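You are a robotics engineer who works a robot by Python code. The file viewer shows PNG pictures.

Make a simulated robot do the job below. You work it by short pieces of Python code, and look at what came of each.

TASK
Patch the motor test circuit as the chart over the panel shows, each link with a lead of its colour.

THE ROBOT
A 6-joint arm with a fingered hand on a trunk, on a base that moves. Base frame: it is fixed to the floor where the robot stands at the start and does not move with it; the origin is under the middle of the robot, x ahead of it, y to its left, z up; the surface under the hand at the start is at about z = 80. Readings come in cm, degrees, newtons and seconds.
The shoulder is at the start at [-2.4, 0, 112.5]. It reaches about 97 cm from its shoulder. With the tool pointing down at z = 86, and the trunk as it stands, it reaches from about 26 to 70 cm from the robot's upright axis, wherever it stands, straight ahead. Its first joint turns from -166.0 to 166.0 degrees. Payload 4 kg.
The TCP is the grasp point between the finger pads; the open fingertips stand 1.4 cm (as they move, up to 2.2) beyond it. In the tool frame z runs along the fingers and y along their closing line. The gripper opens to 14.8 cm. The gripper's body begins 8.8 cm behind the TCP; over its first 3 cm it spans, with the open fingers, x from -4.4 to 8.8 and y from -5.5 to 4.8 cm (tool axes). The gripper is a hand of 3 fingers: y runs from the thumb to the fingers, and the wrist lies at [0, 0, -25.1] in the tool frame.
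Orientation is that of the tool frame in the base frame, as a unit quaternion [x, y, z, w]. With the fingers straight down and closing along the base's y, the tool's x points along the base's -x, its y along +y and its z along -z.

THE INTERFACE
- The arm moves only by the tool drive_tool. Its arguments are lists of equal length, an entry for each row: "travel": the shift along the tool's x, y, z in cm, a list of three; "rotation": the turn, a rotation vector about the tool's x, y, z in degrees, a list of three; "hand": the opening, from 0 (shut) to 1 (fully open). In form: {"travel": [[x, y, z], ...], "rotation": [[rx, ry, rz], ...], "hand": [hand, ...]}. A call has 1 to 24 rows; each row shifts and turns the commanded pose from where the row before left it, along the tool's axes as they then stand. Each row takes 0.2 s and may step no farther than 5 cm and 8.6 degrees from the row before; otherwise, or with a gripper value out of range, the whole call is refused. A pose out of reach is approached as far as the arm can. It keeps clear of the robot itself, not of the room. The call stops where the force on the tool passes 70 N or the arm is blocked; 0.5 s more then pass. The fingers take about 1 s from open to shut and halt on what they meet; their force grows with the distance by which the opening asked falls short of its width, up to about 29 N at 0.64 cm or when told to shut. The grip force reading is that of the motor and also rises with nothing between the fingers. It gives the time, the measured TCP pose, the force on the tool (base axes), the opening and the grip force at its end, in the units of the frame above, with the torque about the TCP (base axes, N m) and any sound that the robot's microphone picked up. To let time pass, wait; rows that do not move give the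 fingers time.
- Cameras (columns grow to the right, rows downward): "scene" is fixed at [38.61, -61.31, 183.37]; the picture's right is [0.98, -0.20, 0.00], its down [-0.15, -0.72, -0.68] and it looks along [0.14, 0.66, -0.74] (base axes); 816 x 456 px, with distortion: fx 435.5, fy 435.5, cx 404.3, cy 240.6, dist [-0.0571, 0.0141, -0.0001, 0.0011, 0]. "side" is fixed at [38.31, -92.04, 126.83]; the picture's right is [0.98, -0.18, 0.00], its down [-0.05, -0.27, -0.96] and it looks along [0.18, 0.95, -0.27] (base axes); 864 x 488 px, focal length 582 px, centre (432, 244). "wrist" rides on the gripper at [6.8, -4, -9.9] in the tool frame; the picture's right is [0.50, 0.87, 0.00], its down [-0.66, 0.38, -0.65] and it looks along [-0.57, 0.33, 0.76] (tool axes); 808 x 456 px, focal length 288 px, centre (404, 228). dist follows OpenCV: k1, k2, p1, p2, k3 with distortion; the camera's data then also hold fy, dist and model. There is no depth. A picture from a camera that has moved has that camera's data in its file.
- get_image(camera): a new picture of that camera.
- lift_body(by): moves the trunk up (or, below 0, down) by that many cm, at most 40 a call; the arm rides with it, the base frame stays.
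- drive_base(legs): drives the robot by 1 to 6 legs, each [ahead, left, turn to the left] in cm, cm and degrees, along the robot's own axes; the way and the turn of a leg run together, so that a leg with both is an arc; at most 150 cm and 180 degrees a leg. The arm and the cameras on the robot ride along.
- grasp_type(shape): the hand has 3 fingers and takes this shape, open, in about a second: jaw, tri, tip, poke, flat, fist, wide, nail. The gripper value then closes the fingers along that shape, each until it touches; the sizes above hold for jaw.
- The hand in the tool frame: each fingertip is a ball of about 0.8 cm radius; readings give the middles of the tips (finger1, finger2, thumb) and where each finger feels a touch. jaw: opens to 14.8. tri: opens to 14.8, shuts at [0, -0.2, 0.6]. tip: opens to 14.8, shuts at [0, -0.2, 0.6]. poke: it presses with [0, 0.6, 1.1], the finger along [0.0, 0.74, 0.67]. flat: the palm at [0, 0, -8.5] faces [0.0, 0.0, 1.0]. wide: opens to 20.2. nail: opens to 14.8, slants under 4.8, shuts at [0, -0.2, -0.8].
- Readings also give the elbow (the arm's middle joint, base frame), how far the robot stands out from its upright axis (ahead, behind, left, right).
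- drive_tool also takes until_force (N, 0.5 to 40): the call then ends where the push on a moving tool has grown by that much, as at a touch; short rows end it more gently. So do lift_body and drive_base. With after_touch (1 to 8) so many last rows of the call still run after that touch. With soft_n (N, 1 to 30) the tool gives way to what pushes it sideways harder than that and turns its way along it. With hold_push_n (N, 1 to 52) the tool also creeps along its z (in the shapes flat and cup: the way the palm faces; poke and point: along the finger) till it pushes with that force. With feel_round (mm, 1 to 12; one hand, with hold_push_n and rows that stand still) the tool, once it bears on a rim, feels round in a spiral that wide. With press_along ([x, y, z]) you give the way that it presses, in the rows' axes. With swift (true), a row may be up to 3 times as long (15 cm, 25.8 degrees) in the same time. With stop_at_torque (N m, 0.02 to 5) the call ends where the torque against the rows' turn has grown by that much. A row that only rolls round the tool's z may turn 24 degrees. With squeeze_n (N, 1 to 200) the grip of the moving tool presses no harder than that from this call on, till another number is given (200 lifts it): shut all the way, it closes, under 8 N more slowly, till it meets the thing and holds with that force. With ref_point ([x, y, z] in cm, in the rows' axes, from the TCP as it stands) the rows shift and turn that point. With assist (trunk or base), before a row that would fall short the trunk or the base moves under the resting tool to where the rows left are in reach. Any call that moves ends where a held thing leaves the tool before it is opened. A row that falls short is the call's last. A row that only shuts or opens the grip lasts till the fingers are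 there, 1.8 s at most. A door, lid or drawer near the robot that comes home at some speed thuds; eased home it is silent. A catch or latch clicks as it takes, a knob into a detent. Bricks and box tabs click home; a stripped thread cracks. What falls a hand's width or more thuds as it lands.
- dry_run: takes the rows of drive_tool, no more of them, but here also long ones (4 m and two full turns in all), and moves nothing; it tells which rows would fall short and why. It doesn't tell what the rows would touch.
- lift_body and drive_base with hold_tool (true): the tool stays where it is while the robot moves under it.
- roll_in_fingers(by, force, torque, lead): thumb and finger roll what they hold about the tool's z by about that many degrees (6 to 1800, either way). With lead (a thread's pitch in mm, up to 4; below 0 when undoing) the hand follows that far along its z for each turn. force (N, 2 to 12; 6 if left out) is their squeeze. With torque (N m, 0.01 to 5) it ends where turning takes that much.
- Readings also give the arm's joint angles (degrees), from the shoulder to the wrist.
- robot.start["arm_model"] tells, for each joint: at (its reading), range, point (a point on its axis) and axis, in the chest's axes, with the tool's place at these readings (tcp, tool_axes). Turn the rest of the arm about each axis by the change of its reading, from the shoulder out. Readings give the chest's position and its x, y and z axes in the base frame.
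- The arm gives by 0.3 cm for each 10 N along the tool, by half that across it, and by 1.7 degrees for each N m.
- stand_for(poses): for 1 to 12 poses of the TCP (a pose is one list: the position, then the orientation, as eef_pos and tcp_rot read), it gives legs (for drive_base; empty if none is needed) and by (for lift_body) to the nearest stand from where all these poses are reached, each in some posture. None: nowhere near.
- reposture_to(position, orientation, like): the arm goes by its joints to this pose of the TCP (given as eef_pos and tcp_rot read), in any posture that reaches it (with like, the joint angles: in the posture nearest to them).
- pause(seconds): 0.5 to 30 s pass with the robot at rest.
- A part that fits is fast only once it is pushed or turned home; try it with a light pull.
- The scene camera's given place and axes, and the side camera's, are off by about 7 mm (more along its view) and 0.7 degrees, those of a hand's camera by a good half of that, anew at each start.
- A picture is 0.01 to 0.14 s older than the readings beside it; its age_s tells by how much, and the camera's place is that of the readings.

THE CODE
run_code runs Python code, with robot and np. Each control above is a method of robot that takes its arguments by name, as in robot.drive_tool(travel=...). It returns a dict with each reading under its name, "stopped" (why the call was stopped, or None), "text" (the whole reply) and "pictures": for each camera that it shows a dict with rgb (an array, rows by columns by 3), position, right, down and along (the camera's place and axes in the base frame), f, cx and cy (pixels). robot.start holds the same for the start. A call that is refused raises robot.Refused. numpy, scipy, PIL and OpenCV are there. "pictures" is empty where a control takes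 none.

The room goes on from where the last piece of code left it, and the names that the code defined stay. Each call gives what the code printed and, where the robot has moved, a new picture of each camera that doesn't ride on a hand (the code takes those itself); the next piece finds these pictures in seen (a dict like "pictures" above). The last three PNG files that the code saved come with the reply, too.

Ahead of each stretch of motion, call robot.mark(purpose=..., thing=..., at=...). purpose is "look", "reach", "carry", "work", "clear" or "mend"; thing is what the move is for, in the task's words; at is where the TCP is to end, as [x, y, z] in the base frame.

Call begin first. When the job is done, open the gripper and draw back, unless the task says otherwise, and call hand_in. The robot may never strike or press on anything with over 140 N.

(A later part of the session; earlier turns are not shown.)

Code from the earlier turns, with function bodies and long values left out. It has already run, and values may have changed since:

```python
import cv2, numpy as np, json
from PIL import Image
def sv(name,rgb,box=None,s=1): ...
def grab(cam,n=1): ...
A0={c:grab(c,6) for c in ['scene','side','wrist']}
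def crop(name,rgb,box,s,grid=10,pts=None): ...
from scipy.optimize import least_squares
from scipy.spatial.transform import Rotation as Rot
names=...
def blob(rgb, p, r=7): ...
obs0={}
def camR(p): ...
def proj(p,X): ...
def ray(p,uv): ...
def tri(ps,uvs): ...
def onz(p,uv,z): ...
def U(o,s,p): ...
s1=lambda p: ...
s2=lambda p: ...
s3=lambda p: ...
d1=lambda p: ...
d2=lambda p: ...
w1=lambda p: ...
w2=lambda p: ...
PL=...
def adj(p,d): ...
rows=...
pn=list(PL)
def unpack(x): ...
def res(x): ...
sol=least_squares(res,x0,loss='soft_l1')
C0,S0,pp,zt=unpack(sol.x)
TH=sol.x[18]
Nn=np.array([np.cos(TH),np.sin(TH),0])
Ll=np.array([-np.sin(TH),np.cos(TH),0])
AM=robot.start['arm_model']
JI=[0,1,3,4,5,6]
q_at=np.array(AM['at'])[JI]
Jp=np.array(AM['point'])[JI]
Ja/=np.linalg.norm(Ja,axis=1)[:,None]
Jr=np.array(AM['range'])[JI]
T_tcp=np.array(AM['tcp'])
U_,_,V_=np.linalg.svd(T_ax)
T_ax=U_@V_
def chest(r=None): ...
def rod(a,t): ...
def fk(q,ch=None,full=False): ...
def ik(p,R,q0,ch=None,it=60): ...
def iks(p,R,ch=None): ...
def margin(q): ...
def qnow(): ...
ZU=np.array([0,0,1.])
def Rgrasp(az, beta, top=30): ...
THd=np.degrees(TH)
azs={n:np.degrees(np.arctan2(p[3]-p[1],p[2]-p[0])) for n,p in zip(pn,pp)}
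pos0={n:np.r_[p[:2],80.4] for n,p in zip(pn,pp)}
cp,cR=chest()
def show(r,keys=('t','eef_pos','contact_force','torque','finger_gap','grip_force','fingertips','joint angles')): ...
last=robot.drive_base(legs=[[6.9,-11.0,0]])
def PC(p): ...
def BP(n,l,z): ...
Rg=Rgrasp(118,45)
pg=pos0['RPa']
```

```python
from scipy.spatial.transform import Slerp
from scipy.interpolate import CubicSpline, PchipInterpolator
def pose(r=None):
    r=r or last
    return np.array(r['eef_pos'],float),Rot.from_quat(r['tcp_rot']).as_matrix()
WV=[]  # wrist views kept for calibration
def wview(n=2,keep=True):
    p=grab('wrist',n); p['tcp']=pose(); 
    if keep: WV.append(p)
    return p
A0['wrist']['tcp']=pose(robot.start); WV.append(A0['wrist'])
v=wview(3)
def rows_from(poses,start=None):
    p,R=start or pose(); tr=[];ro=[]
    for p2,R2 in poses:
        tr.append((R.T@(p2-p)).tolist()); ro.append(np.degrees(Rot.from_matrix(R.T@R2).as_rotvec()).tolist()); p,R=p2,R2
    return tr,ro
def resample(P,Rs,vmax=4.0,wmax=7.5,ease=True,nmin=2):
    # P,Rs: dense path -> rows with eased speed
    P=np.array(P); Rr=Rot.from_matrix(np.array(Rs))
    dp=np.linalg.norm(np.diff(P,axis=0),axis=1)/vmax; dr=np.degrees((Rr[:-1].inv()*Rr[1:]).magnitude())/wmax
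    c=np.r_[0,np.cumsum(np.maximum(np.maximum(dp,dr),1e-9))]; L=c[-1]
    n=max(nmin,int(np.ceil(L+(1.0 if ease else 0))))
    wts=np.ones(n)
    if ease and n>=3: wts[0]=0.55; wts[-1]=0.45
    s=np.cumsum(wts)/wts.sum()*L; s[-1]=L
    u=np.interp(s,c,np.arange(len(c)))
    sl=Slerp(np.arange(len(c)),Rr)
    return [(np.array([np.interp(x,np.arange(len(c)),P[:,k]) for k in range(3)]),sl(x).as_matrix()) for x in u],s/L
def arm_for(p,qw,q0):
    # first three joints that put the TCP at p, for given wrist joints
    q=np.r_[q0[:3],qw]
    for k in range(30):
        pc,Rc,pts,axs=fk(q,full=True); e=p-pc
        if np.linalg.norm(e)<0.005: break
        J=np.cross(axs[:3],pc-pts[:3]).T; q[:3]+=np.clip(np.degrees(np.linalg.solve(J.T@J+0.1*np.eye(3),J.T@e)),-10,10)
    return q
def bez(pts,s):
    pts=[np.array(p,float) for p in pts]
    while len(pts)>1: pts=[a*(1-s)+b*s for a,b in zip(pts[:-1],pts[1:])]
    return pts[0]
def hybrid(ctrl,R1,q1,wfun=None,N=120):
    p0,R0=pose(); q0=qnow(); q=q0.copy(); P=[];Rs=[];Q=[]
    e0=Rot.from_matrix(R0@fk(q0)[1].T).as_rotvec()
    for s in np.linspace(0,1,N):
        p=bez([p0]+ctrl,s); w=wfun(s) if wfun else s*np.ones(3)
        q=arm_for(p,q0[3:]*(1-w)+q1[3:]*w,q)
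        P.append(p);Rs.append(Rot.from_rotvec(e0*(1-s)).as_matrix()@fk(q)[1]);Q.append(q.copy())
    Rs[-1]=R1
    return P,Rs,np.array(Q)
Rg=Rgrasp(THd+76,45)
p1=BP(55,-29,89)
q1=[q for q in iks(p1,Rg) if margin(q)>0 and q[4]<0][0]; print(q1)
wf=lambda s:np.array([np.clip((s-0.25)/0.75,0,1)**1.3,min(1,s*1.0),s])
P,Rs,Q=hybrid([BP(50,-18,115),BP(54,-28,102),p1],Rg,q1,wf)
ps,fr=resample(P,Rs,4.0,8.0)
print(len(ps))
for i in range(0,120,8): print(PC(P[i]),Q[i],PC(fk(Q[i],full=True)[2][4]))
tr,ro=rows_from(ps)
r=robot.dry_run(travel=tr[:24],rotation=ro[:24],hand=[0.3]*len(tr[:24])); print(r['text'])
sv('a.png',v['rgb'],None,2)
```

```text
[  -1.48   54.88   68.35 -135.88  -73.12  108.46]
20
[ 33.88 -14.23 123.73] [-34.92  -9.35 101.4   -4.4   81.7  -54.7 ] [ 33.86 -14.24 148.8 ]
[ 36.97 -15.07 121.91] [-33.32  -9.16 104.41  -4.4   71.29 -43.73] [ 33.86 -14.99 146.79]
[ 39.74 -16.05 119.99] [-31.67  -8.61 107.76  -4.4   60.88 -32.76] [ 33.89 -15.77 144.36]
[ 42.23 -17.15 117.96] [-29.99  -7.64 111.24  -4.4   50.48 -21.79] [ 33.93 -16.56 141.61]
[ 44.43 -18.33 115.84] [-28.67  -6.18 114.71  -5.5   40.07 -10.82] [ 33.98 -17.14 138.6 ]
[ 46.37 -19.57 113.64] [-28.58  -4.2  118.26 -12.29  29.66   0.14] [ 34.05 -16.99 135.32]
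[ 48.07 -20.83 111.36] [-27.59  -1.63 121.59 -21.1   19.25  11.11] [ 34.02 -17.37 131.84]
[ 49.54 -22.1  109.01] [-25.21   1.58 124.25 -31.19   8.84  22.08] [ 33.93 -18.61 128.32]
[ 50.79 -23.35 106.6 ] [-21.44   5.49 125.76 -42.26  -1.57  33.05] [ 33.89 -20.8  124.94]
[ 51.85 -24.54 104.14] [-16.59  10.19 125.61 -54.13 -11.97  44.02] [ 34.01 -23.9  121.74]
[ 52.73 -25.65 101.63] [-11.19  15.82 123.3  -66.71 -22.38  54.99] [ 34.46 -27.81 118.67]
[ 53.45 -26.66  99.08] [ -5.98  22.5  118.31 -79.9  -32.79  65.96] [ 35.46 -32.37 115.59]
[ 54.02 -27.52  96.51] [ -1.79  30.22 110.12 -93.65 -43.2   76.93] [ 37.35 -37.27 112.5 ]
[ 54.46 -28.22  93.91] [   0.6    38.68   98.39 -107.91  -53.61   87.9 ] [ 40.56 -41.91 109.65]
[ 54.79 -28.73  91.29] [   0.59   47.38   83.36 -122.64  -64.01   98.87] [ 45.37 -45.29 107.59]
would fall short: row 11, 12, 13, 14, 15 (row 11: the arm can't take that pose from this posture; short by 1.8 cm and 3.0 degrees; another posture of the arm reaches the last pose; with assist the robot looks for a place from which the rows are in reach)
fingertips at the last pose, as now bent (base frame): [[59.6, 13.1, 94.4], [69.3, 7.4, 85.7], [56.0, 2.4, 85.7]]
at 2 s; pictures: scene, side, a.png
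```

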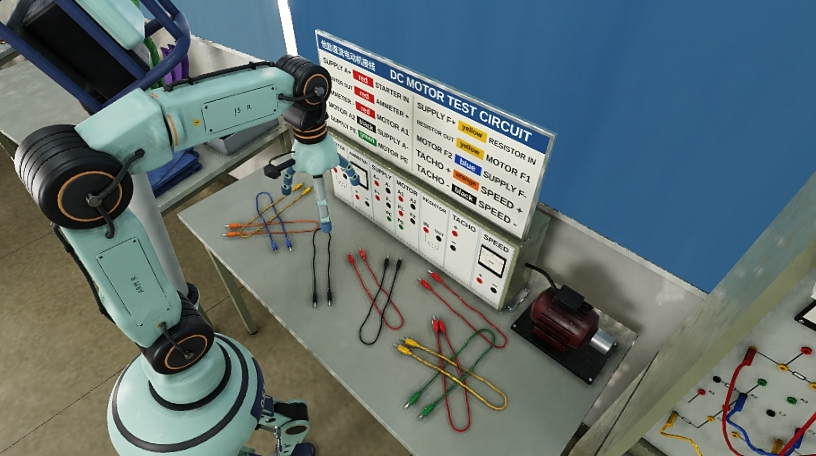

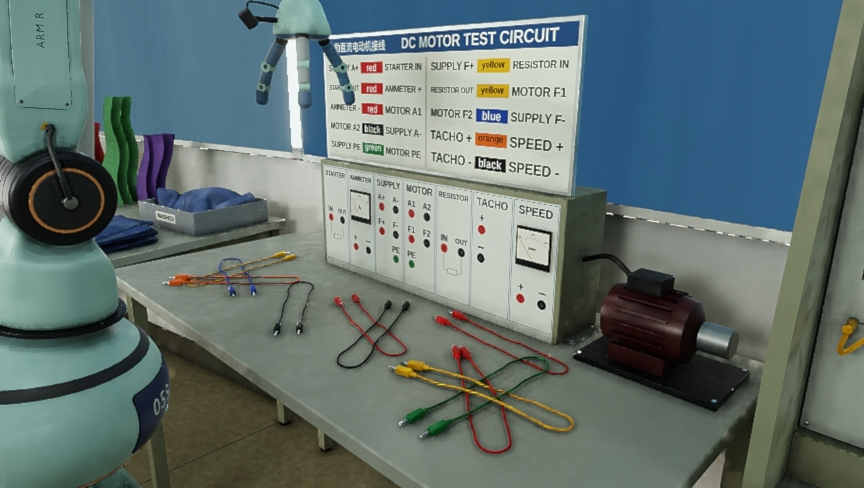

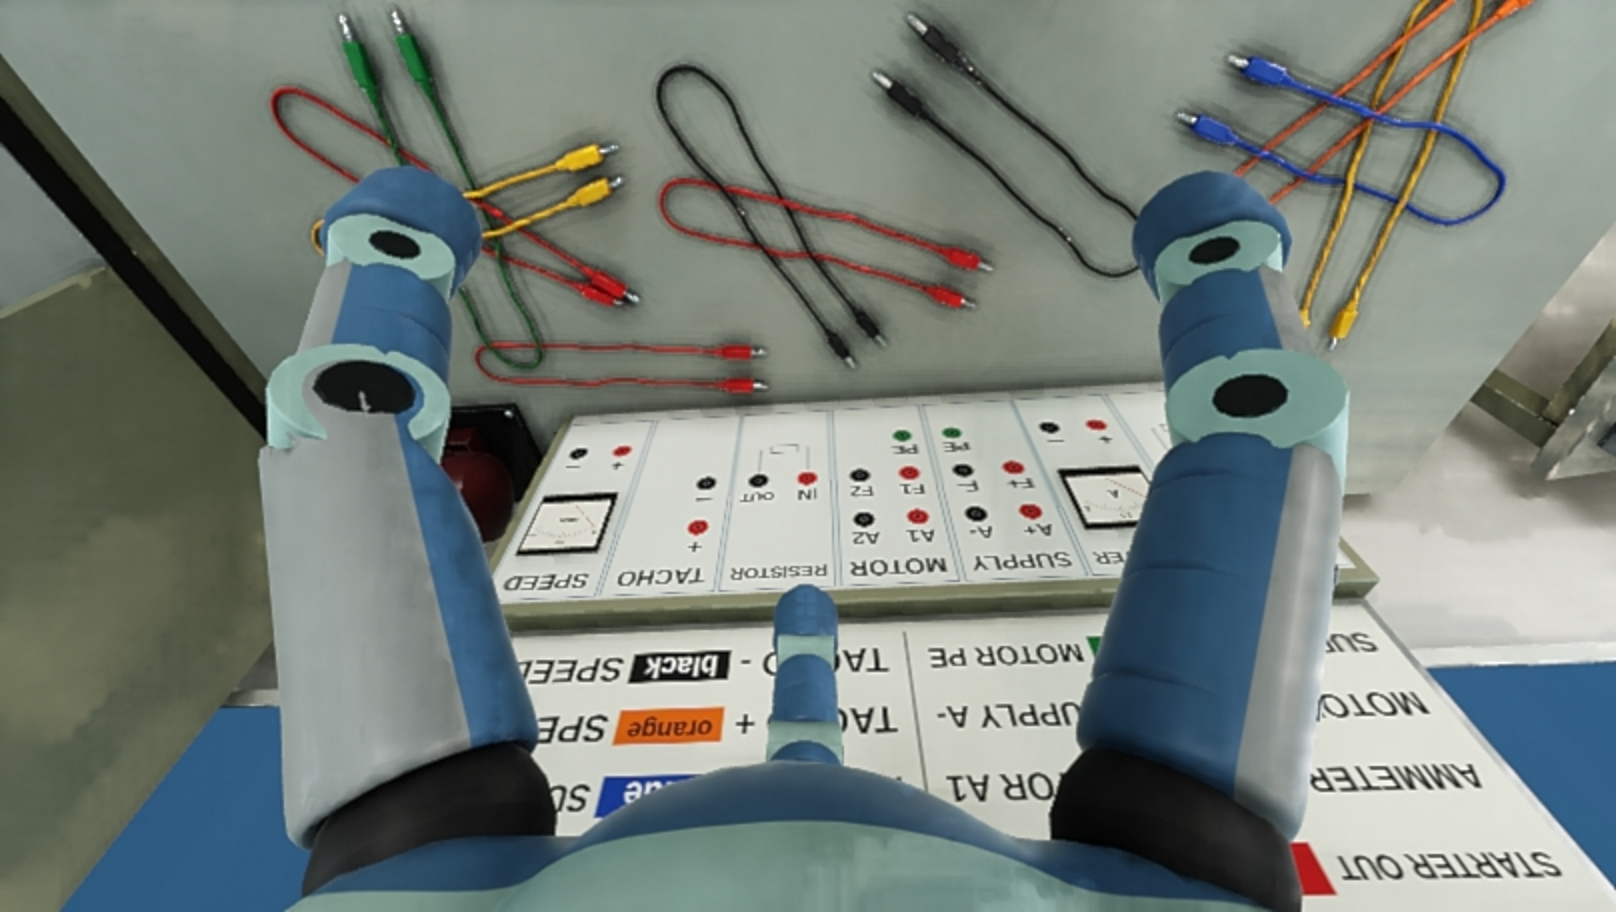

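```python
def dry(ps,extra=None):
    tr,ro=rows_from(ps)
    if extra:
        for e in extra: tr.append([0,0,0]); ro.append([0,0,e])
    r=robot.dry_run(travel=tr,rotation=ro,hand=[0.3]*len(tr)); return r['text'].split('\n')[0]
for s0,pw,ctrl in [(0.25,1.3,[BP(50,-18,115),BP(54,-28,102),p1]),(0.55,1.0,[BP(50,-18,115),BP(54,-28,102),p1]),(0.55,1.0,[BP(58,-16,110),BP(56,-24,92),p1]),(0.0,1.0,[BP(58,-16,110),BP(56,-24,92),p1])]:
    wf=lambda s:np.array([np.clip((s-s0)/(1-s0),0,1)**pw,s,s])
    P,Rs,Q=hybrid(ctrl,Rg,q1,wf)
    ps,fr=resample(P,Rs,4.5,8.4)
    print(len(ps),Q[:,2].max(),np.round([np.interp(0,-Q[:,4],Q[:,3])]))
    if len(ps)<=23:
        print('  ',dry(ps)); print('  +90:',dry(ps,[90])); print('  -130:',dry(ps,[-130]))
```

```text
19 125.92485244686779 [-41.]
   every row is in reach
  +90: would fall short: row 20 (row 20: joint 6 at its end (1 is at the shoulder); short by 0.2 cm and 25.0 degrees; another posture of the arm reaches the last pose; with assist the robot looks for a place from which the rows are in reach)
  -130: every row is in reach
24 127.54882192764049 [-4.]
23 121.92345073259717 [-4.]
   every row is in reach
  +90: would fall short: row 24 (row 24: joint 6 at its end (1 is at the shoulder); short by 0.2 cm and 25.0 degrees; another posture of the arm reaches the last pose; with assist the robot looks for a place from which the rows are in reach)
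  -130: every row is in reach
17 119.79888624730476 [-74.]
   every row is in reach
  +90: would fall short: row 18 (row 18: joint 6 at its end (1 is at the shoulder); short by 0.2 cm and 25.0 degrees; another posture of the arm reaches the last pose; with assist the robot looks for a place from which the rows are in reach)
  -130: every row is in reach
at 2 s; pictures: scene, side
```

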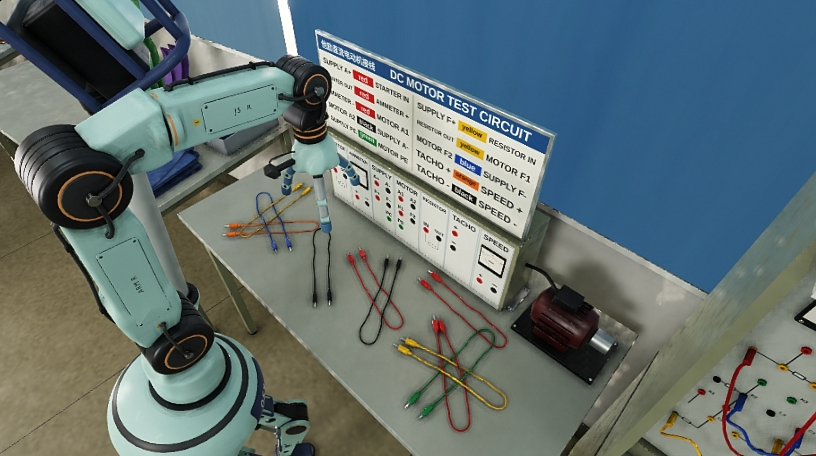

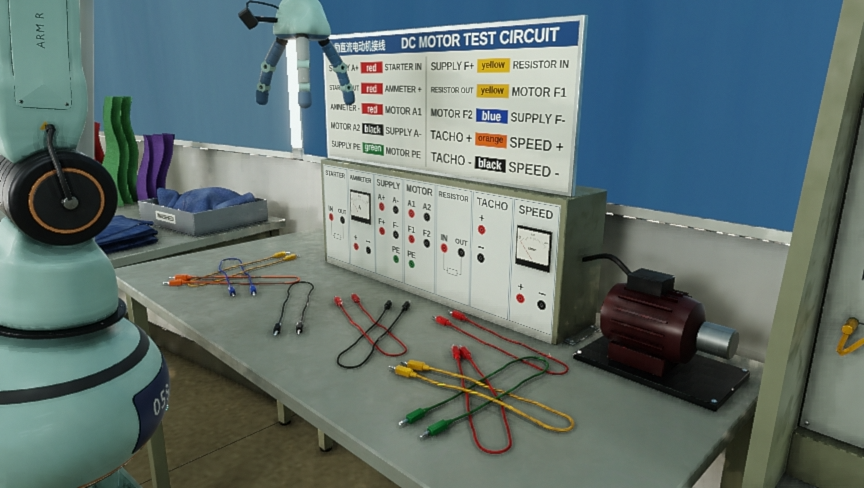

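```python
HAND=1.0
def go(ps,hand=None,hfrac=(0,0.5),quiet=False,**kw):
    global last,HAND
    n=len(ps)
    if hand is None: hs=[HAND]*n
    elif np.isscalar(hand):
        f=np.clip(((np.arange(n)+1)/n-hfrac[0])/max(1e-6,hfrac[1]-hfrac[0]),0,1); hs=(HAND+(hand-HAND)*f).tolist()
    else: hs=list(hand)
    k=int(np.ceil(n/24)); idx=np.array_split(np.arange(n),k)
    for ii in idx:
        tr,ro=rows_from([ps[i] for i in ii])
        last=robot.drive_tool(travel=tr,rotation=ro,hand=[float(hs[i]) for i in ii],**kw)
        HAND=hs[ii[-1]]
        if last['stopped']: break
    if not quiet: show(last)
    return last
wf=lambda s:np.array([s,s,s])
P,Rs,Q=hybrid([BP(56,-16,110),BP(55,-24,92),p1],Rg,q1,wf)
ps,fr=resample(P,Rs,4.5,8.4)
print(len(ps),max(PC(p)[0] for p in P),dry(ps),dry(ps,[90]))
if dry(ps).startswith('every'):
    robot.mark(purpose='reach',thing='red lead',at=p1.tolist())
    go(ps,0.22,(0,0.4))
    v=wview(2); sv('a.png',v['rgb'],None,2)
    print(pose()[0]-p1,np.degrees(Rot.from_matrix(pose()[1]@Rg.T).as_rotvec()),last['chest position'])
```

```text
17 55.00686964408395 every row is in reach would fall short: row 18 (row 18: joint 6 at its end (1 is at the shoulder); short by 0.2 cm and 25.0 degrees; another posture of the arm reaches the last pose; with assist the robot looks for a place from which the rows are in reach)
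stopped: None | t=5.8 eef_pos=[61.78, 7.12, 89.03] contact_force=[1.0, -0.4, 0.4] torque=[-0.01, 0.03, -0.04] finger_gap=3.16 grip_force=0.0 fingertips=[[2.13, 1.24, 0.64], [-2.11, 1.2, 0.68], [-0.02, -2.39, 0.6]] joint angles=[-1.4, 54.7, 0.0, 68.8, -135.7, -72.8, 108.1]
    ["joints allow a turn about the tool's z of: [60.0, -280.0]"]
[ 0.02 -0.05  0.03] [ 0.11 -0.25 -0.15] [1.38, -11.1, 112.93]
at 6 s; pictures: scene, side, a.png
```

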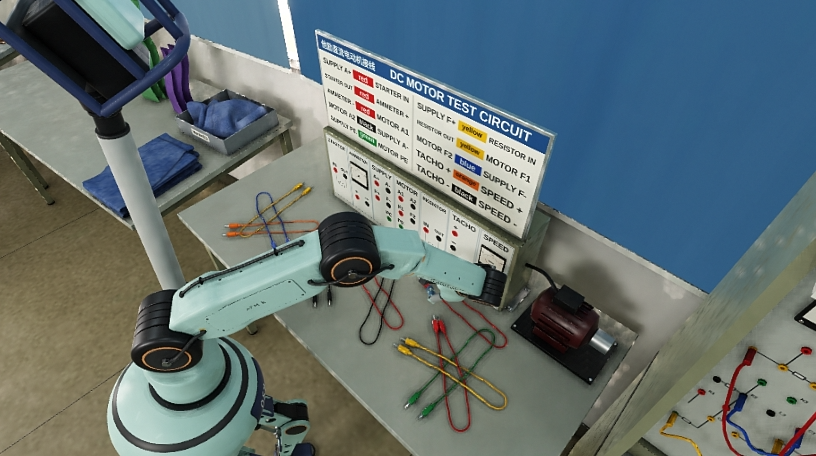

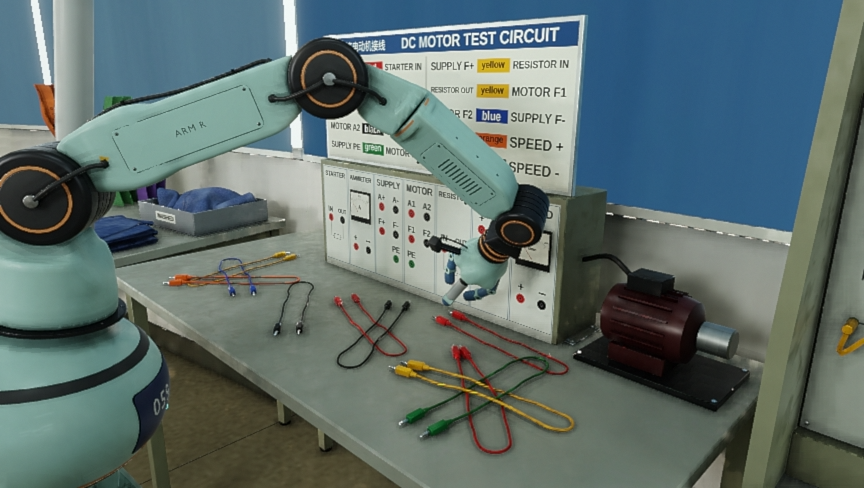

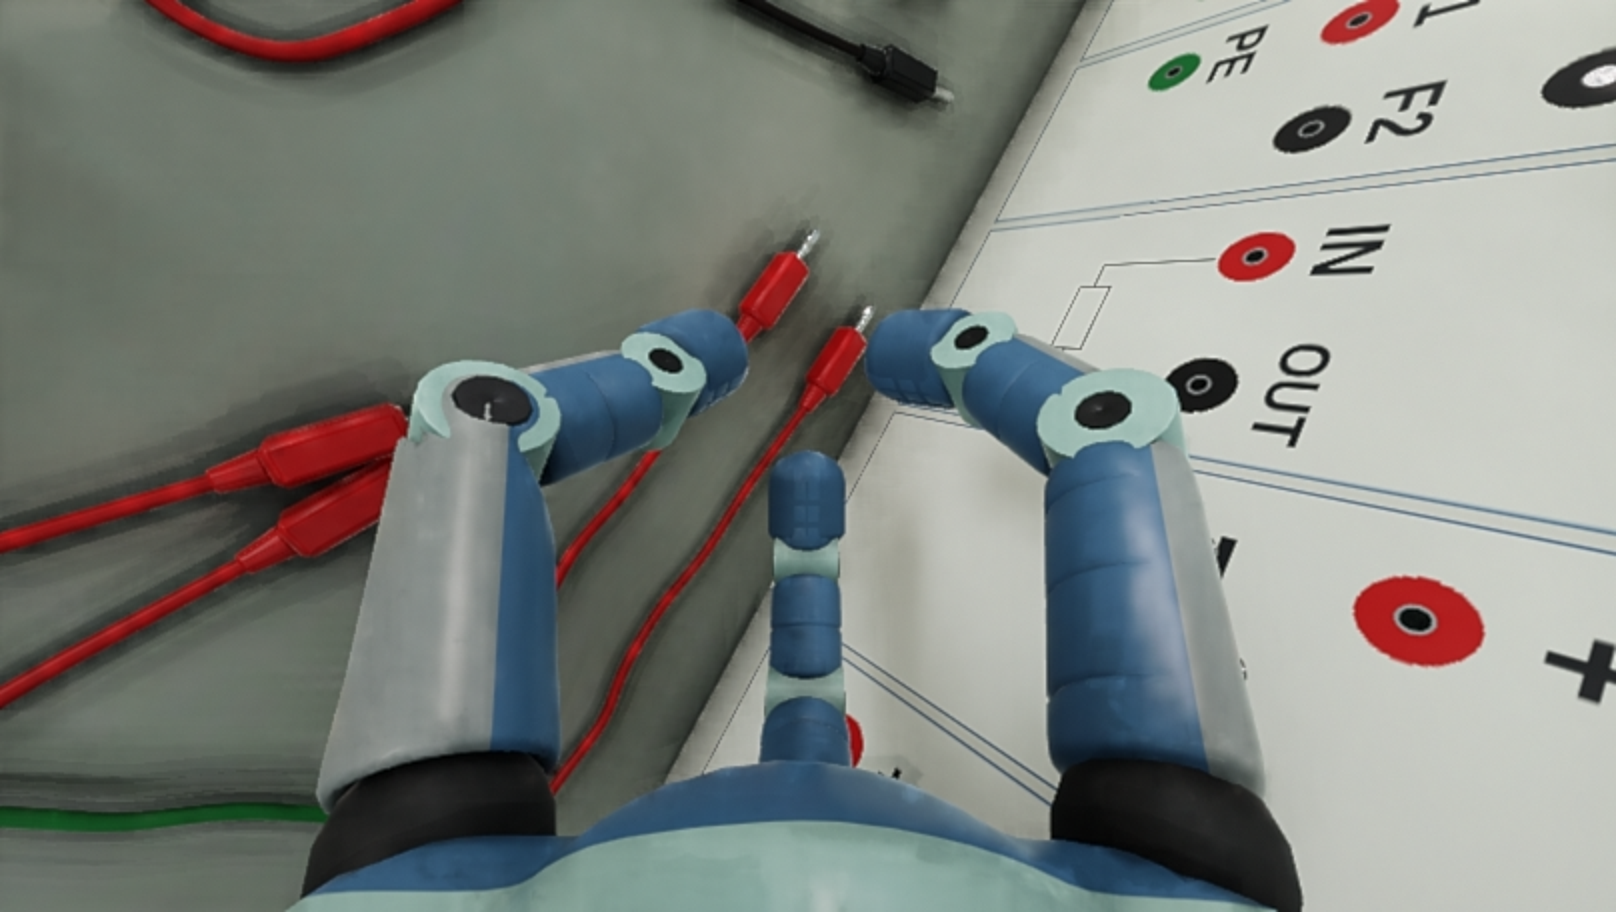

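```python
# nominal mount
p_,R_=A0['wrist']['tcp']
M_p=np.mean([w['tcp'][1].T@(w['position']-w['tcp'][0]) for w in WV],0)
M_R=Rot.from_matrix([w['tcp'][1].T@camR(w) for w in WV]).mean().as_matrix()
print(M_p,M_R.T,[w['tcp'][1].T@(w['position']-w['tcp'][0]) for w in WV])
DM=np.zeros(6)
def wcam(w,dm=None,tcp=None):
    dm=DM if dm is None else dm
    p,R=tcp or w['tcp']; q={k:w[k] for k in ('f','cx','cy')}
    if 'rgb' in w: q['rgb']=w['rgb']
    q['position']=p+R@(M_p+dm[:3]); Rc=R@Rot.from_rotvec(np.radians(dm[3:])).as_matrix()@M_R
    q['right'],q['down'],q['along']=Rc.T; return q
def rect(cam,o,ex,ey,hx,hy,res):
    xs=(np.arange(int(round(2*hx/res)))+0.5)*res-hx; ys=(np.arange(int(round(2*hy/res)))+0.5)*res-hy
    X,Y=np.meshgrid(xs,ys); Pw=o+X.reshape(-1,1)*ex+Y.reshape(-1,1)*ey
    uv=(proj(cam,Pw)-0.5).astype(np.float32)
    uv[((Pw-cam['position'])@cam['along'])<0.5]=-100
    return cv2.remap(cam['rgb'],uv[:,0].reshape(X.shape),uv[:,1].reshape(X.shape),cv2.INTER_CUBIC,borderValue=(255,0,255))
from scipy.ndimage import map_coordinates
def find_socket(cam,s,search=0.9):
    res=0.03;h=2.4
    im=rect(cam,s,-Ll,-ZU,h,h,res); g=im.astype(np.float32).min(2)
    gs=cv2.GaussianBlur(g,(0,0),1.5); gx=cv2.Sobel(gs,cv2.CV_32F,1,0)/8; gy=cv2.Sobel(gs,cv2.CV_32F,0,1)/8
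    an=np.linspace(0,2*np.pi,72,endpoint=False); cs,sn=np.cos(an),np.sin(an); c0=h/res-0.5
    best=None; k=int(search/res)
    for r in (0.85,0.95):
        K=np.zeros((2,81,81),np.float32)
        for c,s_ in zip(cs,sn):
            K[:,int(round(40+r/res*s_)),int(round(40+r/res*c))]+=np.array([c,s_])
        sc=cv2.filter2D(gx,-1,K[0])+cv2.filter2D(gy,-1,K[1]); i0=int(c0)-k
        sub=sc[i0:i0+2*k+2,i0:i0+2*k+2]; iy,ix=np.unravel_index(sub.argmax(),sub.shape)
        if best is None or sub.max()>best[0]: best=(sub.max(),ix+i0,iy+i0,r/res)
    _,cx,cy,r=best
    for it in range(2):
        rr=r+np.linspace(-7,7,57); X=cx+np.outer(cs,rr); Y=cy+np.outer(sn,rr)
        D=map_coordinates(gx,[Y,X],order=1)*cs[:,None]+map_coordinates(gy,[Y,X],order=1)*sn[:,None]
        j=D.argmax(1); m=D.max(1); out=map_coordinates(gs,[cy+sn*(r+8),cx+cs*(r+8)],order=1)
        ok=(m>0.4*np.percentile(m,80))&(out>0.75*np.percentile(out,80))&(j>0)&(j<56)
        if ok.sum()<20: return None
        px,py=cx+cs[ok]*rr[j[ok]],cy+sn[ok]*rr[j[ok]]
        f=least_squares(lambda v:np.hypot(px-v[0],py-v[1])-v[2],[cx,cy,r],loss='cauchy',f_scale=0.7); cx,cy,r=f.x
    inl=(np.abs(f.fun)<1.3).sum()
    X=s-Ll*(cx-c0)*res-ZU*(cy-c0)*res
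    return dict(uv=proj(cam,X)[0],X=X,r=r*res,inl=int(inl),im=im,c=(cx,cy),con=float(np.percentile(out,80)-np.median(map_coordinates(gs,[cy+sn*(r-8),cx+cs*(r-8)],order=1))))
S=S0.copy()
def sockets_in(cam,minin=50,verbose=False):
    o={}
    for i,n in enumerate(names):
        uv=proj(cam,S[i])[0]
        if (S[i]-cam['position'])@cam['along']>1 and 8<uv[0]<800 and 8<uv[1]<448:
            f=find_socket(cam,S[i])
            if f and f['inl']>=minin and f['con']>70 and 0.72<f['r']<1.1:
                o[i]=f['uv']
                if verbose: print(n,np.round(f['uv'],1),'r',round(f['r'],3),f['inl'],'off l,z',np.round(PC(f['X']-S[i])[1:],2))
    return o
for w_ in WV:
    print('view'); w_['sock']=sockets_in(wcam(w_),verbose=True)
crop('a.png',WV[2]['rgb'],(350,100,480,230),10)
crop('b.png',WV[2]['rgb'],(80,170,300,310),7)
```

```text
[ 6.84 -3.93 -9.96] [[ 0.5   0.87 -0.  ]
 [-0.66  0.38 -0.65]
 [-0.57  0.33  0.76]] [array([  6.77,  -3.91, -10.04]), array([ 6.83, -3.88, -9.95]), array([ 6.93, -3.99, -9.9 ])]
view
ST_IN [544.5 229.5] r 0.917 57 off l,z [-0.06 -0.27]
A+ [442.1 256.8] r 0.902 50 off l,z [-0.05 -0.4 ]
A- [415.3 257.9] r 0.898 57 off l,z [-0.04 -0.48]
F1 [388.  237.5] r 0.917 55 off l,z [-0.04 -0.54]
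MPE [389.4 218.9] r 0.893 50 off l,z [-0.   -0.51]
R_OUT [314.  241.4] r 0.917 57 off l,z [-0.08 -0.63]
view
A- [488.1 256.9] r 0.916 60 off l,z [ 0.02 -0.38]
A2 [432.  259.8] r 0.883 56 off l,z [-0.  -0.4]
MPE [451.1 217.9] r 0.906 54 off l,z [ 0.05 -0.41]
view
F1 [679.3  10.4] r 0.956 53 off l,z [0.33 0.01]
F2 [655.5  64.8] r 0.958 72 off l,z [ 0.33 -0.01]
MPE [586.9  36.2] r 0.935 72 off l,z [0.35 0.01]
R_IN [627.6 128.4] r 0.959 71 off l,z [ 0.34 -0.04]
R_OUT [599.6 192.4] r 0.963 54 off l,z [ 0.36 -0.06]
T+ [707.7 310. ] r 0.958 72 off l,z [ 0.32 -0.08]
at 6 s; pictures: a.png, b.png
```

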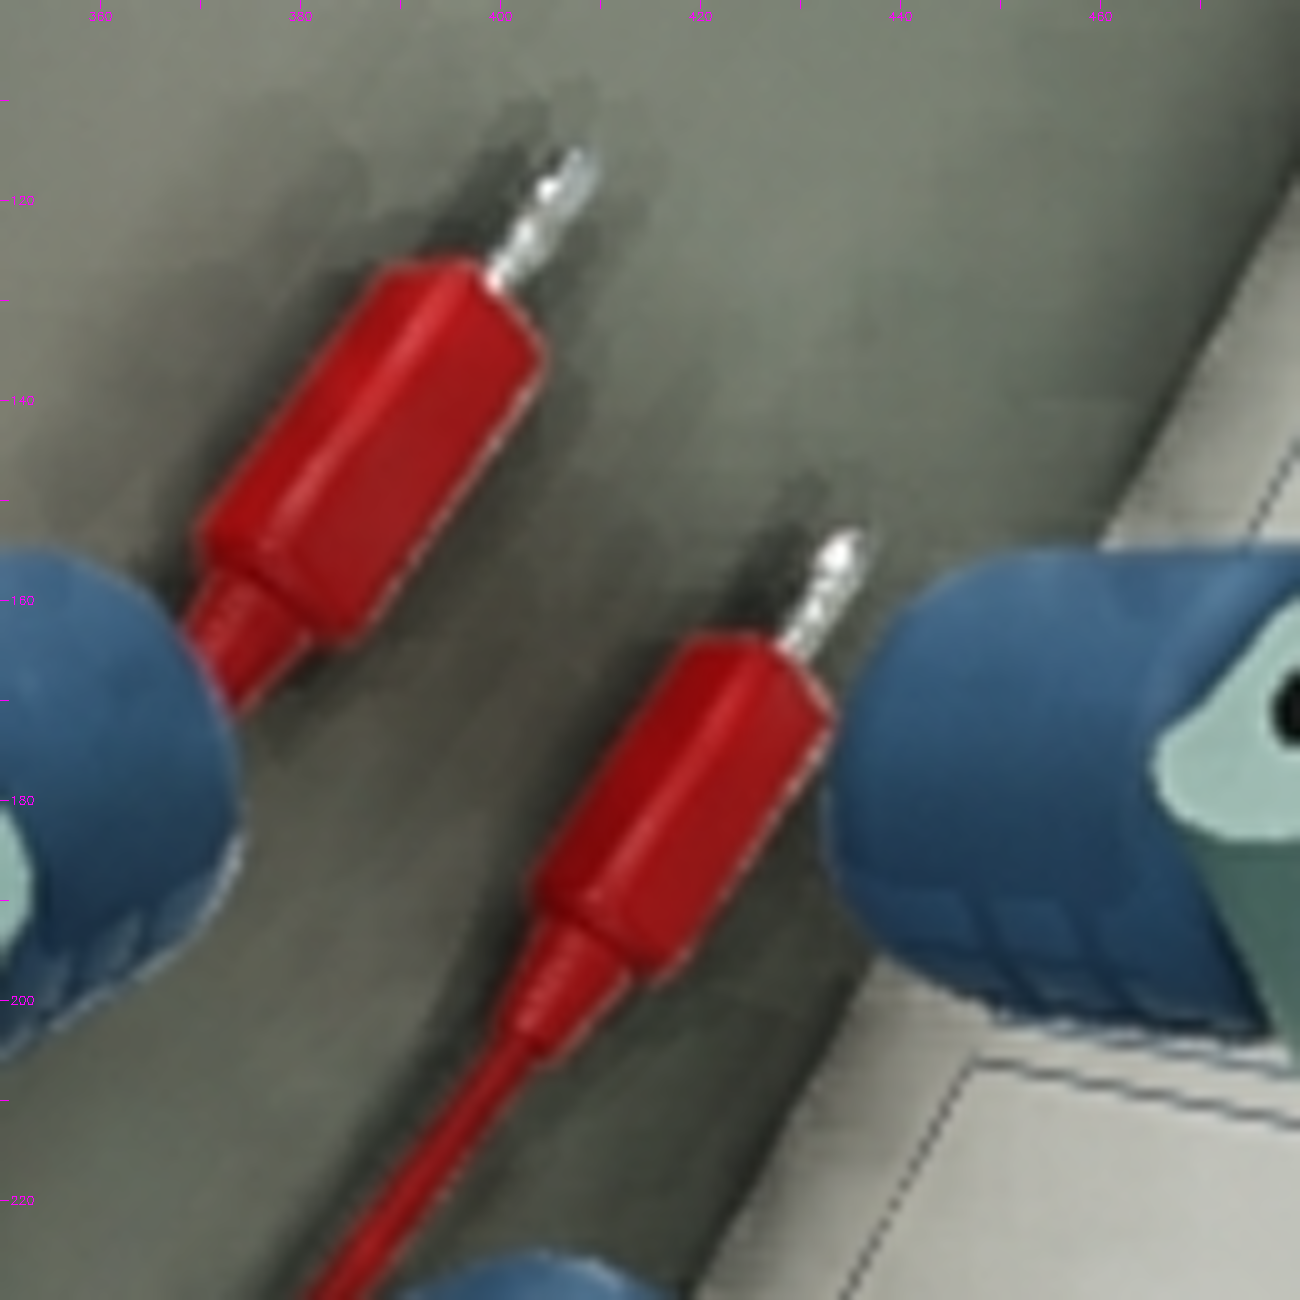

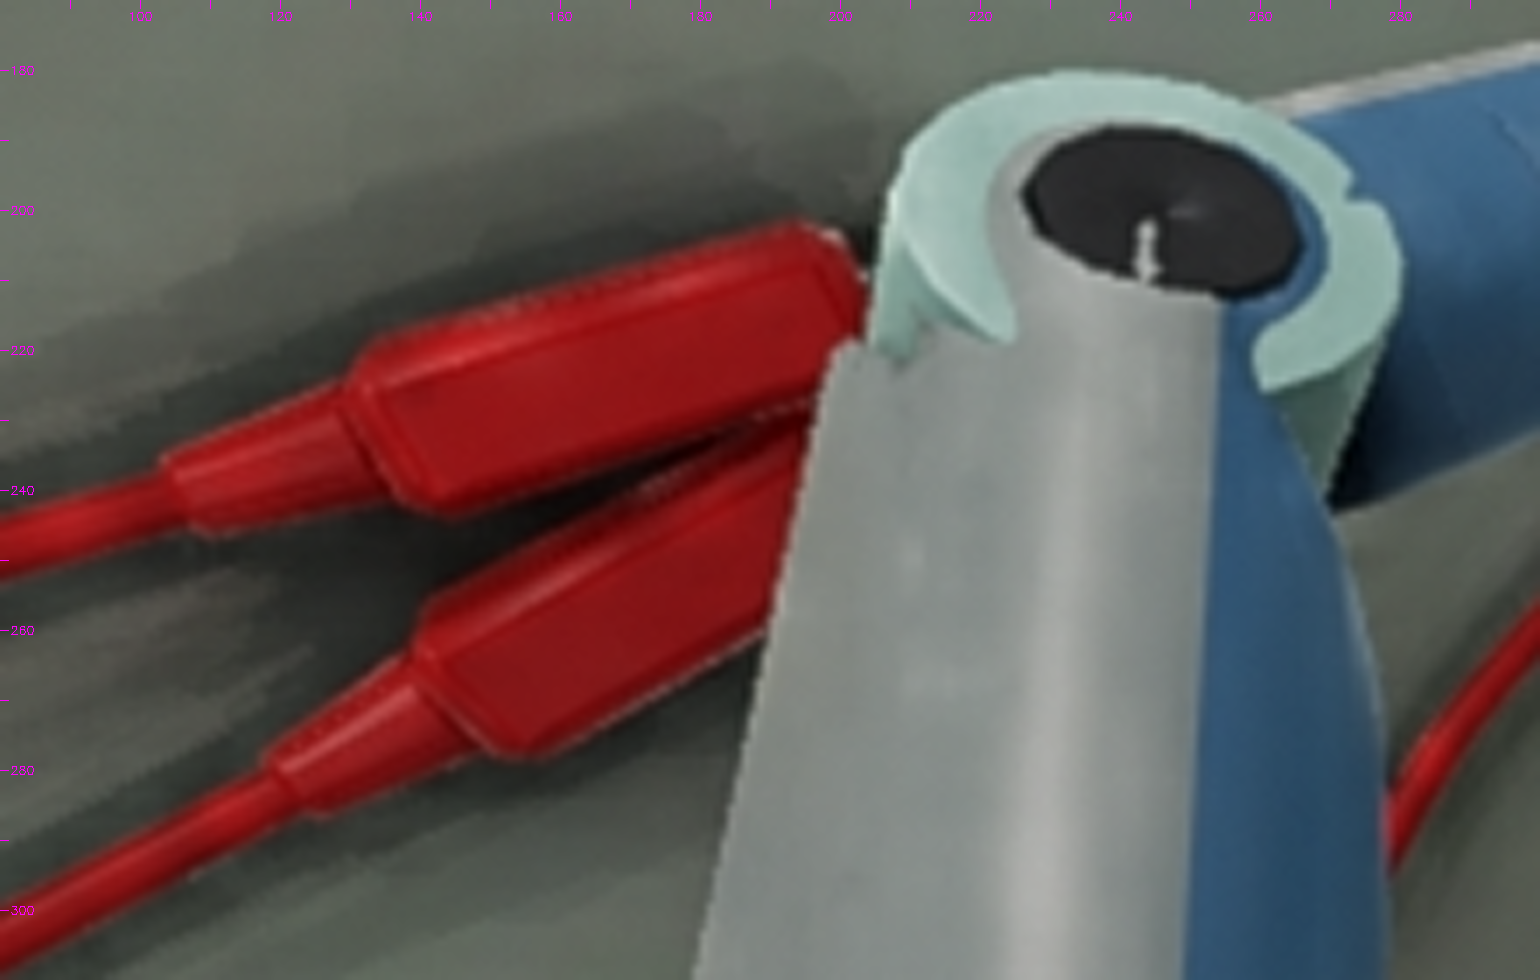

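```python
def rawcam(w,dm,dv=None):
    # camera from the picture's own data, corrected by the mount offset dm (tool axes)
    Rc=camR(w); Rt=Rc@M_R.T; q={k:w[k] for k in ('f','cx','cy','rgb')}
    pos=w['position']+Rt@dm[:3]; R2=Rt@Rot.from_rotvec(np.radians(dm[3:])).as_matrix()@M_R
    if dv is not None: pos=pos+dv[:3]; R2=Rot.from_rotvec(np.radians(dv[3:])).as_matrix()@R2
    q['position']=pos; q['right'],q['down'],q['along']=R2.T; return q
def sock_far(w,cam):
    o={}
    for i,n in enumerate(names):
        f=find_socket(cam,S[i])
        if f and f['inl']>=38 and f['con']>70 and 0.8<f['r']<1.05: o[i]=f['uv']
    return o
WV[0]['sock']={i:obs0['wrist'][i] for i in range(20)}
WV[1]['sock']=sock_far(WV[1],wcam(WV[1])); print([names[i] for i in WV[1]['sock']])
cols={}
for i,n in enumerate(names): cols[i]=int(np.argmin([abs(S0[i]@Ll-c) for c in [23.5,18.68,13.41,8.64,3.38,-1.45,-6.66,-11.5,-16.7,-21.54,-26.76,-36.8,-41.62]]))
colv=np.array([23.5,18.68,13.41,8.64,3.38,-1.45,-6.66,-11.5,-16.7,-21.54,-26.76,-36.8,-41.62])
EXTRA=[]
def BA(use='raw',sp=0.05,sr=0.12,verbose=True):
    nv=len(WV)
    def un(x):
        C={c:adj(A0[c],x[6*i:6*i+6]) for i,c in enumerate(['scene','side'])}
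        dm=x[12:18]; th,d,zt=x[18:21]; zr=x[21:24]; s=x[24:37]
        n=np.array([np.cos(th),np.sin(th),0]); l=np.array([-np.sin(th),np.cos(th),0])
        S_=np.array([n*d+l*s[cols[i]]+[0,0,zr[rows[names[i]]]] for i in range(20)])
        pp=x[37:117].reshape(-1,4); dv=x[117:].reshape(-1,6)
        return C,dm,S_,pp,zt,dv,n,l
    def res(x):
        C,dm,S_,pp,zt,dv,n_,l_=un(x); r=[x[:12]/0.45,dm/0.27,(dv[:,:3]/sp).ravel(),(dv[:,3:]/sr).ravel()]
        for c in C: r.append(((proj(C[c],S_)-obs0[c])/0.15).ravel())
        for k,w in enumerate(WV):
            cam=rawcam(w if use=='raw' else wcam(w,np.zeros(6)),dm,dv[k])
            if k==0: C['wrist']=cam
            if w.get('sock'):
                I=list(w['sock']); r.append(((proj(cam,S_[I])-np.array([w['sock'][i] for i in I]))/0.22).ravel())
        for c in ('scene','side','wrist'):
            L=[(j,k,PL[n][k][c]) for j,n in enumerate(pn) for k in (0,1) if c in PL[n][k]]
            X=np.array([[pp[j,2*k],pp[j,2*k+1],zt] for j,k,_ in L])
            r.append(((proj(C[c],X)-np.array([u for _,_,u in L]))/np.array([[0.4 if k==0 else 0.7] for _,k,_ in L])).ravel())
        for f in EXTRA: r.append(np.atleast_1d(f(dm,S_,zt,n_,l_)))
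        return np.concatenate(r)
    x0=np.r_[sol.x[:12],DM,TH,64.97,80.28,98.18,92.34,86.51,colv,pp.ravel(),np.zeros(6*nv)]
    s_=least_squares(res,x0,loss='soft_l1')
    out=un(s_.x); sd=np.sqrt(np.diag(np.linalg.inv(s_.jac.T@s_.jac)))
    if verbose:
        print(use,'cost',round(s_.cost,1),'dm',out[1],'+-',sd[12:18]); print(' th',round(np.degrees(s_.x[18]),2),'d,zt,rows',s_.x[19:24],'+-',sd[19:24]); print(' cols',s_.x[24:37],sd[30]); print(' dv rms',np.sqrt((out[5]**2).mean(0)))
    return out
o1=BA('tcp'); o2=BA('raw')
```

```text
['AM-', 'A+', 'A-', 'F+', 'F-', 'A1', 'A2', 'F1', 'F2', 'MPE', 'R_OUT', 'T+', 'T-', 'SP-']
tcp cost 44.5 dm [-0.02 -0.04 -0.43  0.13 -0.14 -0.21] +- [0.19 0.17 0.2  0.1  0.09 0.18]
 th 34.45 d,zt,rows [64.76 80.53 98.38 92.56 86.75] +- [0.29 0.21 0.19 0.2  0.2 ]
 cols [ 23.33  18.52  13.26   8.52   3.28  -1.53  -6.73 -11.54 -16.74 -21.55 -26.77 -36.78 -41.58] 0.16558869522575131
 dv rms [0.01 0.   0.01 0.02 0.01 0.03]
raw cost 45.8 dm [ 0.12  0.04 -0.44  0.15 -0.13 -0.25] +- [0.2  0.18 0.2  0.11 0.09 0.18]
 th 34.49 d,zt,rows [64.67 80.66 98.48 92.67 86.87] +- [0.31 0.22 0.2  0.21 0.21]
 cols [ 23.4   18.6   13.35   8.61   3.38  -1.42  -6.6  -11.41 -16.6  -21.4  -26.61 -36.6  -41.4 ] 0.16744515772100843
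 dv rms [0.01 0.01 0.01 0.04 0.01 0.08]
at 6 s; pictures: none, as the robot has not moved
```

```python
from scipy.spatial import ConvexHull
def setcal(o):
    global CF,DM,S,ZP,Nn,Ll,THd,DP
    CF,DM,S,_,ZP,_,Nn,Ll=o; THd=np.degrees(np.arctan2(Nn[1],Nn[0])); DP=S[0]@Nn
setcal(o1)
DIM=dict(L=3.0,W=1.3,c=0.15,Lc=1.2,r1=0.45,r2=0.3,Lp=1.7)
_dirs=np.array([[i,j,k] for i in (0,.5,1) for j in (0,.5,1) for k in (0,.5,1) if max(i,j,k)==1],float); _dirs/=np.linalg.norm(_dirs,axis=1)[:,None]
_an=np.linspace(0,2*np.pi,24,endpoint=False)
def parts(D):
    c=D['c']; h=np.array([D['L']/2-c,D['W']/2-c,D['W']/2-c])
    body=np.vstack([(h+c*_dirs)*[a,b,e] for a in (1,-1) for b in (1,-1) for e in (1,-1)])
    ring=lambda x,r:np.c_[np.full(24,x),r*np.cos(_an),r*np.sin(_an)]
    cone=np.vstack([ring(-D['L']/2,D['r1']),ring(-D['L']/2-D['Lc'],D['r2'])])
    pin=np.vstack([ring(D['L']/2,0.2),ring(D['L']/2+D['Lp']-0.2,0.2),ring(D['L']/2+D['Lp'],0.09)])
    return [body,cone,pin]
def feat(rgb,col):
    f=rgb.astype(np.float32); R,G,B=f[...,0],f[...,1],f[...,2]; s=R+G+B+40
    if col=='red': return (R-(G+B)/2)/s*1.6
    if col=='yellow': return ((R+G)/2-B)/s*2.4
    if col=='orange': return (R-B)/s*1.9
    if col=='green': return (G-(R+B)/2)/s*2.8
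    if col=='blue': return (B-(R+G)/2)/s*2.6
    if col=='black': return np.clip(1.25-np.max(f,2)/90,0,1.1)
def seg_occl(c,X,A,B,r):
    # is the sight line from c to X cut by the capsule A-B
    t=np.linspace(0.2,0.99,50); Pp=c+(X-c)[:,None,:]*t[None,:,None]
    d=B-A; u=np.clip(((Pp-A)@d)/(d@d),0,1); return (np.linalg.norm(Pp-A-u[...,None]*d,axis=2)<r).any(1)
def finger_caps(r=None):
    r=r or last; p,R=pose(r); out=[]
    for t in r['fingertips']:
        t=np.array(t); e=np.r_[t[:2]/np.linalg.norm(t[:2]),0]; rr=np.linalg.norm(t[:2])
        k1=e*(rr+0.9)+[0,0,t[2]-1.8]; k2=e*(3.6+0.42*rr)+[0,0,-4.3]; k3=e*3.6+[0,0,-9]
        out+=[(p+R@t,p+R@k1,1.05),(p+R@k1,p+R@k2,1.1),(p+R@k2,p+R@k3,1.15)]
    return out
def outline(cam,p,R,D,step=1.5):
    Ps=parts(D); uv=[proj(cam,p+P@R.T) for P in Ps]; H=[ConvexHull(u).vertices for u in uv]; out=[]
    for k in range(3):
        h=H[k]; acc=0
        for a,b in zip(h,np.roll(h,-1)):
            d=uv[k][b]-uv[k][a]; L=np.linalg.norm(d)
            if L<1e-6: continue
            while acc<L:
                t=acc/L; acc+=step; q=uv[k][a]+d*t
                if any(cv2.pointPolygonTest(uv[m][H[m]].astype(np.float32),(float(q[0]),float(q[1])),True)>-1.0 for m in range(3) if m!=k): continue
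                out.append((k,a,b,t,d[1]/L,-d[0]/L))
            acc-=L
    return np.array(out)
def opts(o,D):
    Ps=parts(D); X=np.zeros((len(o),3))
    for k in range(3):
        m=o[:,0]==k; X[m]=Ps[k][o[m,1].astype(int)]*(1-o[m,3:4])+Ps[k][o[m,2].astype(int)]*o[m,3:4]
    return X
def fit_plug(views,col,model,x0,prior=None,ranges=(8,6,4,3,2.5,2.5),dimfun=None):
    # views: list of (cam,caps); model(x)->(p,R)
    x=np.array(x0,float); F=[cv2.GaussianBlur(feat(c['rgb'],col),(0,0),0.6) for c,_ in views]
    gd=lambda x:dimfun(x) if dimfun else DIM
    for rg in ranges:
        p,R=model(x); data=[]; tot=0
        for (cam,caps),f in zip(views,F):
            o=outline(cam,p,R,gd(x)); o=o[o[:,0]<2]; X=p+opts(o,gd(x))@R.T; ok=np.ones(len(o),bool)
            for A,B,r in caps or []: ok&=~seg_occl(cam['position'],X,A,B,r)
            uv=proj(cam,X); nn=o[:,4:6]; t=np.arange(-rg,rg+0.01,0.2)
            smp=lambda t:map_coordinates(f,[uv[:,1:2]+nn[:,1:2]*t-0.5,uv[:,0:1]+nn[:,0:1]*t-0.5],order=1,mode='nearest')
            g=smp(t-1.0)-smp(t+1.0); g2=g*np.exp(-0.5*(t/(1.3*rg))**2)*(smp(t+2.5)<0.62)*(smp(t-2.0)>0.4); j=g2.argmax(1)
            tot+=ok.sum(); ok&=(g2.max(1)>0.16)&(j>0)&(j<len(t)-1)
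            data.append((cam,o[ok],uv[ok]+nn[ok]*t[j[ok],None]))
        def rs(x):
            p,R=model(x); r=[np.sum((proj(cam,p+opts(o,gd(x))@R.T)-tg)*o[:,4:6],1) for cam,o,tg in data if len(o)]
            if prior: r.append(np.atleast_1d(prior(x)))
            return np.concatenate(r)
        s=least_squares(rs,x,loss='cauchy',f_scale=max(0.5,rg/5)); x=s.x
    n=sum(len(d[1]) for d in data); e=s.fun[:n]
    return x,dict(n=n,of=int(tot),inl=int((np.abs(e)<1).sum()),mad=round(float(np.median(np.abs(e))),2))
def overlay(name,cam,plugs,half=60,s=7,pts=(),centre=None,ret=False,D=None):
    c=centre if centre is not None else proj(cam,plugs[0][0])[0]
    x0,y0=int(c[0]-half),int(c[1]-half); big=cv2.copyMakeBorder(cam['rgb'],400,400,400,400,cv2.BORDER_CONSTANT)
    im=cv2.resize(big[y0+400:y0+400+2*half,x0+400:x0+400+2*half],None,fx=s,fy=s,interpolation=cv2.INTER_CUBIC)
    for p,R in plugs:
        o=outline(cam,p,R,D or DIM,2.0)
        for u in proj(cam,p+opts(o,D or DIM)@R.T): cv2.circle(im,(int((u[0]-x0)*s),int((u[1]-y0)*s)),1,(0,255,255),-1)
    for X in pts:
        u=proj(cam,X)[0]; cv2.drawMarker(im,(int((u[0]-x0)*s),int((u[1]-y0)*s)),(255,0,255),cv2.MARKER_CROSS,12,1)
    cv2.putText(im,f'{x0},{y0} x{s}',(4,14),0,0.45,(255,255,0),1)
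    if ret: return im
    Image.fromarray(im).save(name)
def Rz(a): return Rot.from_euler('z',a,degrees=True).as_matrix()
cam=wcam(WV[2]); caps=finger_caps(); FIT={}
for n,uvc in [('RPa',(387,145)),('RPb',(418.3,181))]:
    c=onz(cam,uvc,ZP)
    x,info=fit_plug([(cam,caps)],'red',lambda x:(np.r_[x[:2],ZP],Rz(x[2])),np.r_[c[:2],118])
    keys=['L','W','c','Lc','r1','r2']; df=lambda x:{**DIM,**dict(zip(keys,x[3:]))}
    x2,info2=fit_plug([(cam,caps)],'red',lambda x:(np.r_[x[:2],ZP],Rz(x[2])),np.r_[x,[DIM[k] for k in keys]],prior=lambda x:(x[3:]-[DIM[k] for k in keys])/0.3,dimfun=df,ranges=(4,3,2.5,2.5))
    print(n,x,info,x2,info2); FIT[n]=(np.r_[x2[:2],ZP],Rz(x2[2]))
overlay('a.png',cam,list(FIT.values()),half=60,s=9,centre=(405,165),D=df(x2))
```

```text
RPa [ 60.53  12.65 110.02] {'n': 46, 'of': 65, 'inl': 28, 'mad': 0.68} [ 60.5   12.76 119.84   3.     1.18   0.35   1.2    0.39   0.25] {'n': 60, 'of': 60, 'inl': 60, 'mad': 0.12}
RPb [ 64.18  15.1  114.21] {'n': 56, 'of': 65, 'inl': 40, 'mad': 0.33} [ 64.16  14.8  118.76   2.93   1.22   0.41   0.96   0.42   0.29] {'n': 60, 'of': 62, 'inl': 60, 'mad': 0.11}
at 6 s; pictures: a.png
```

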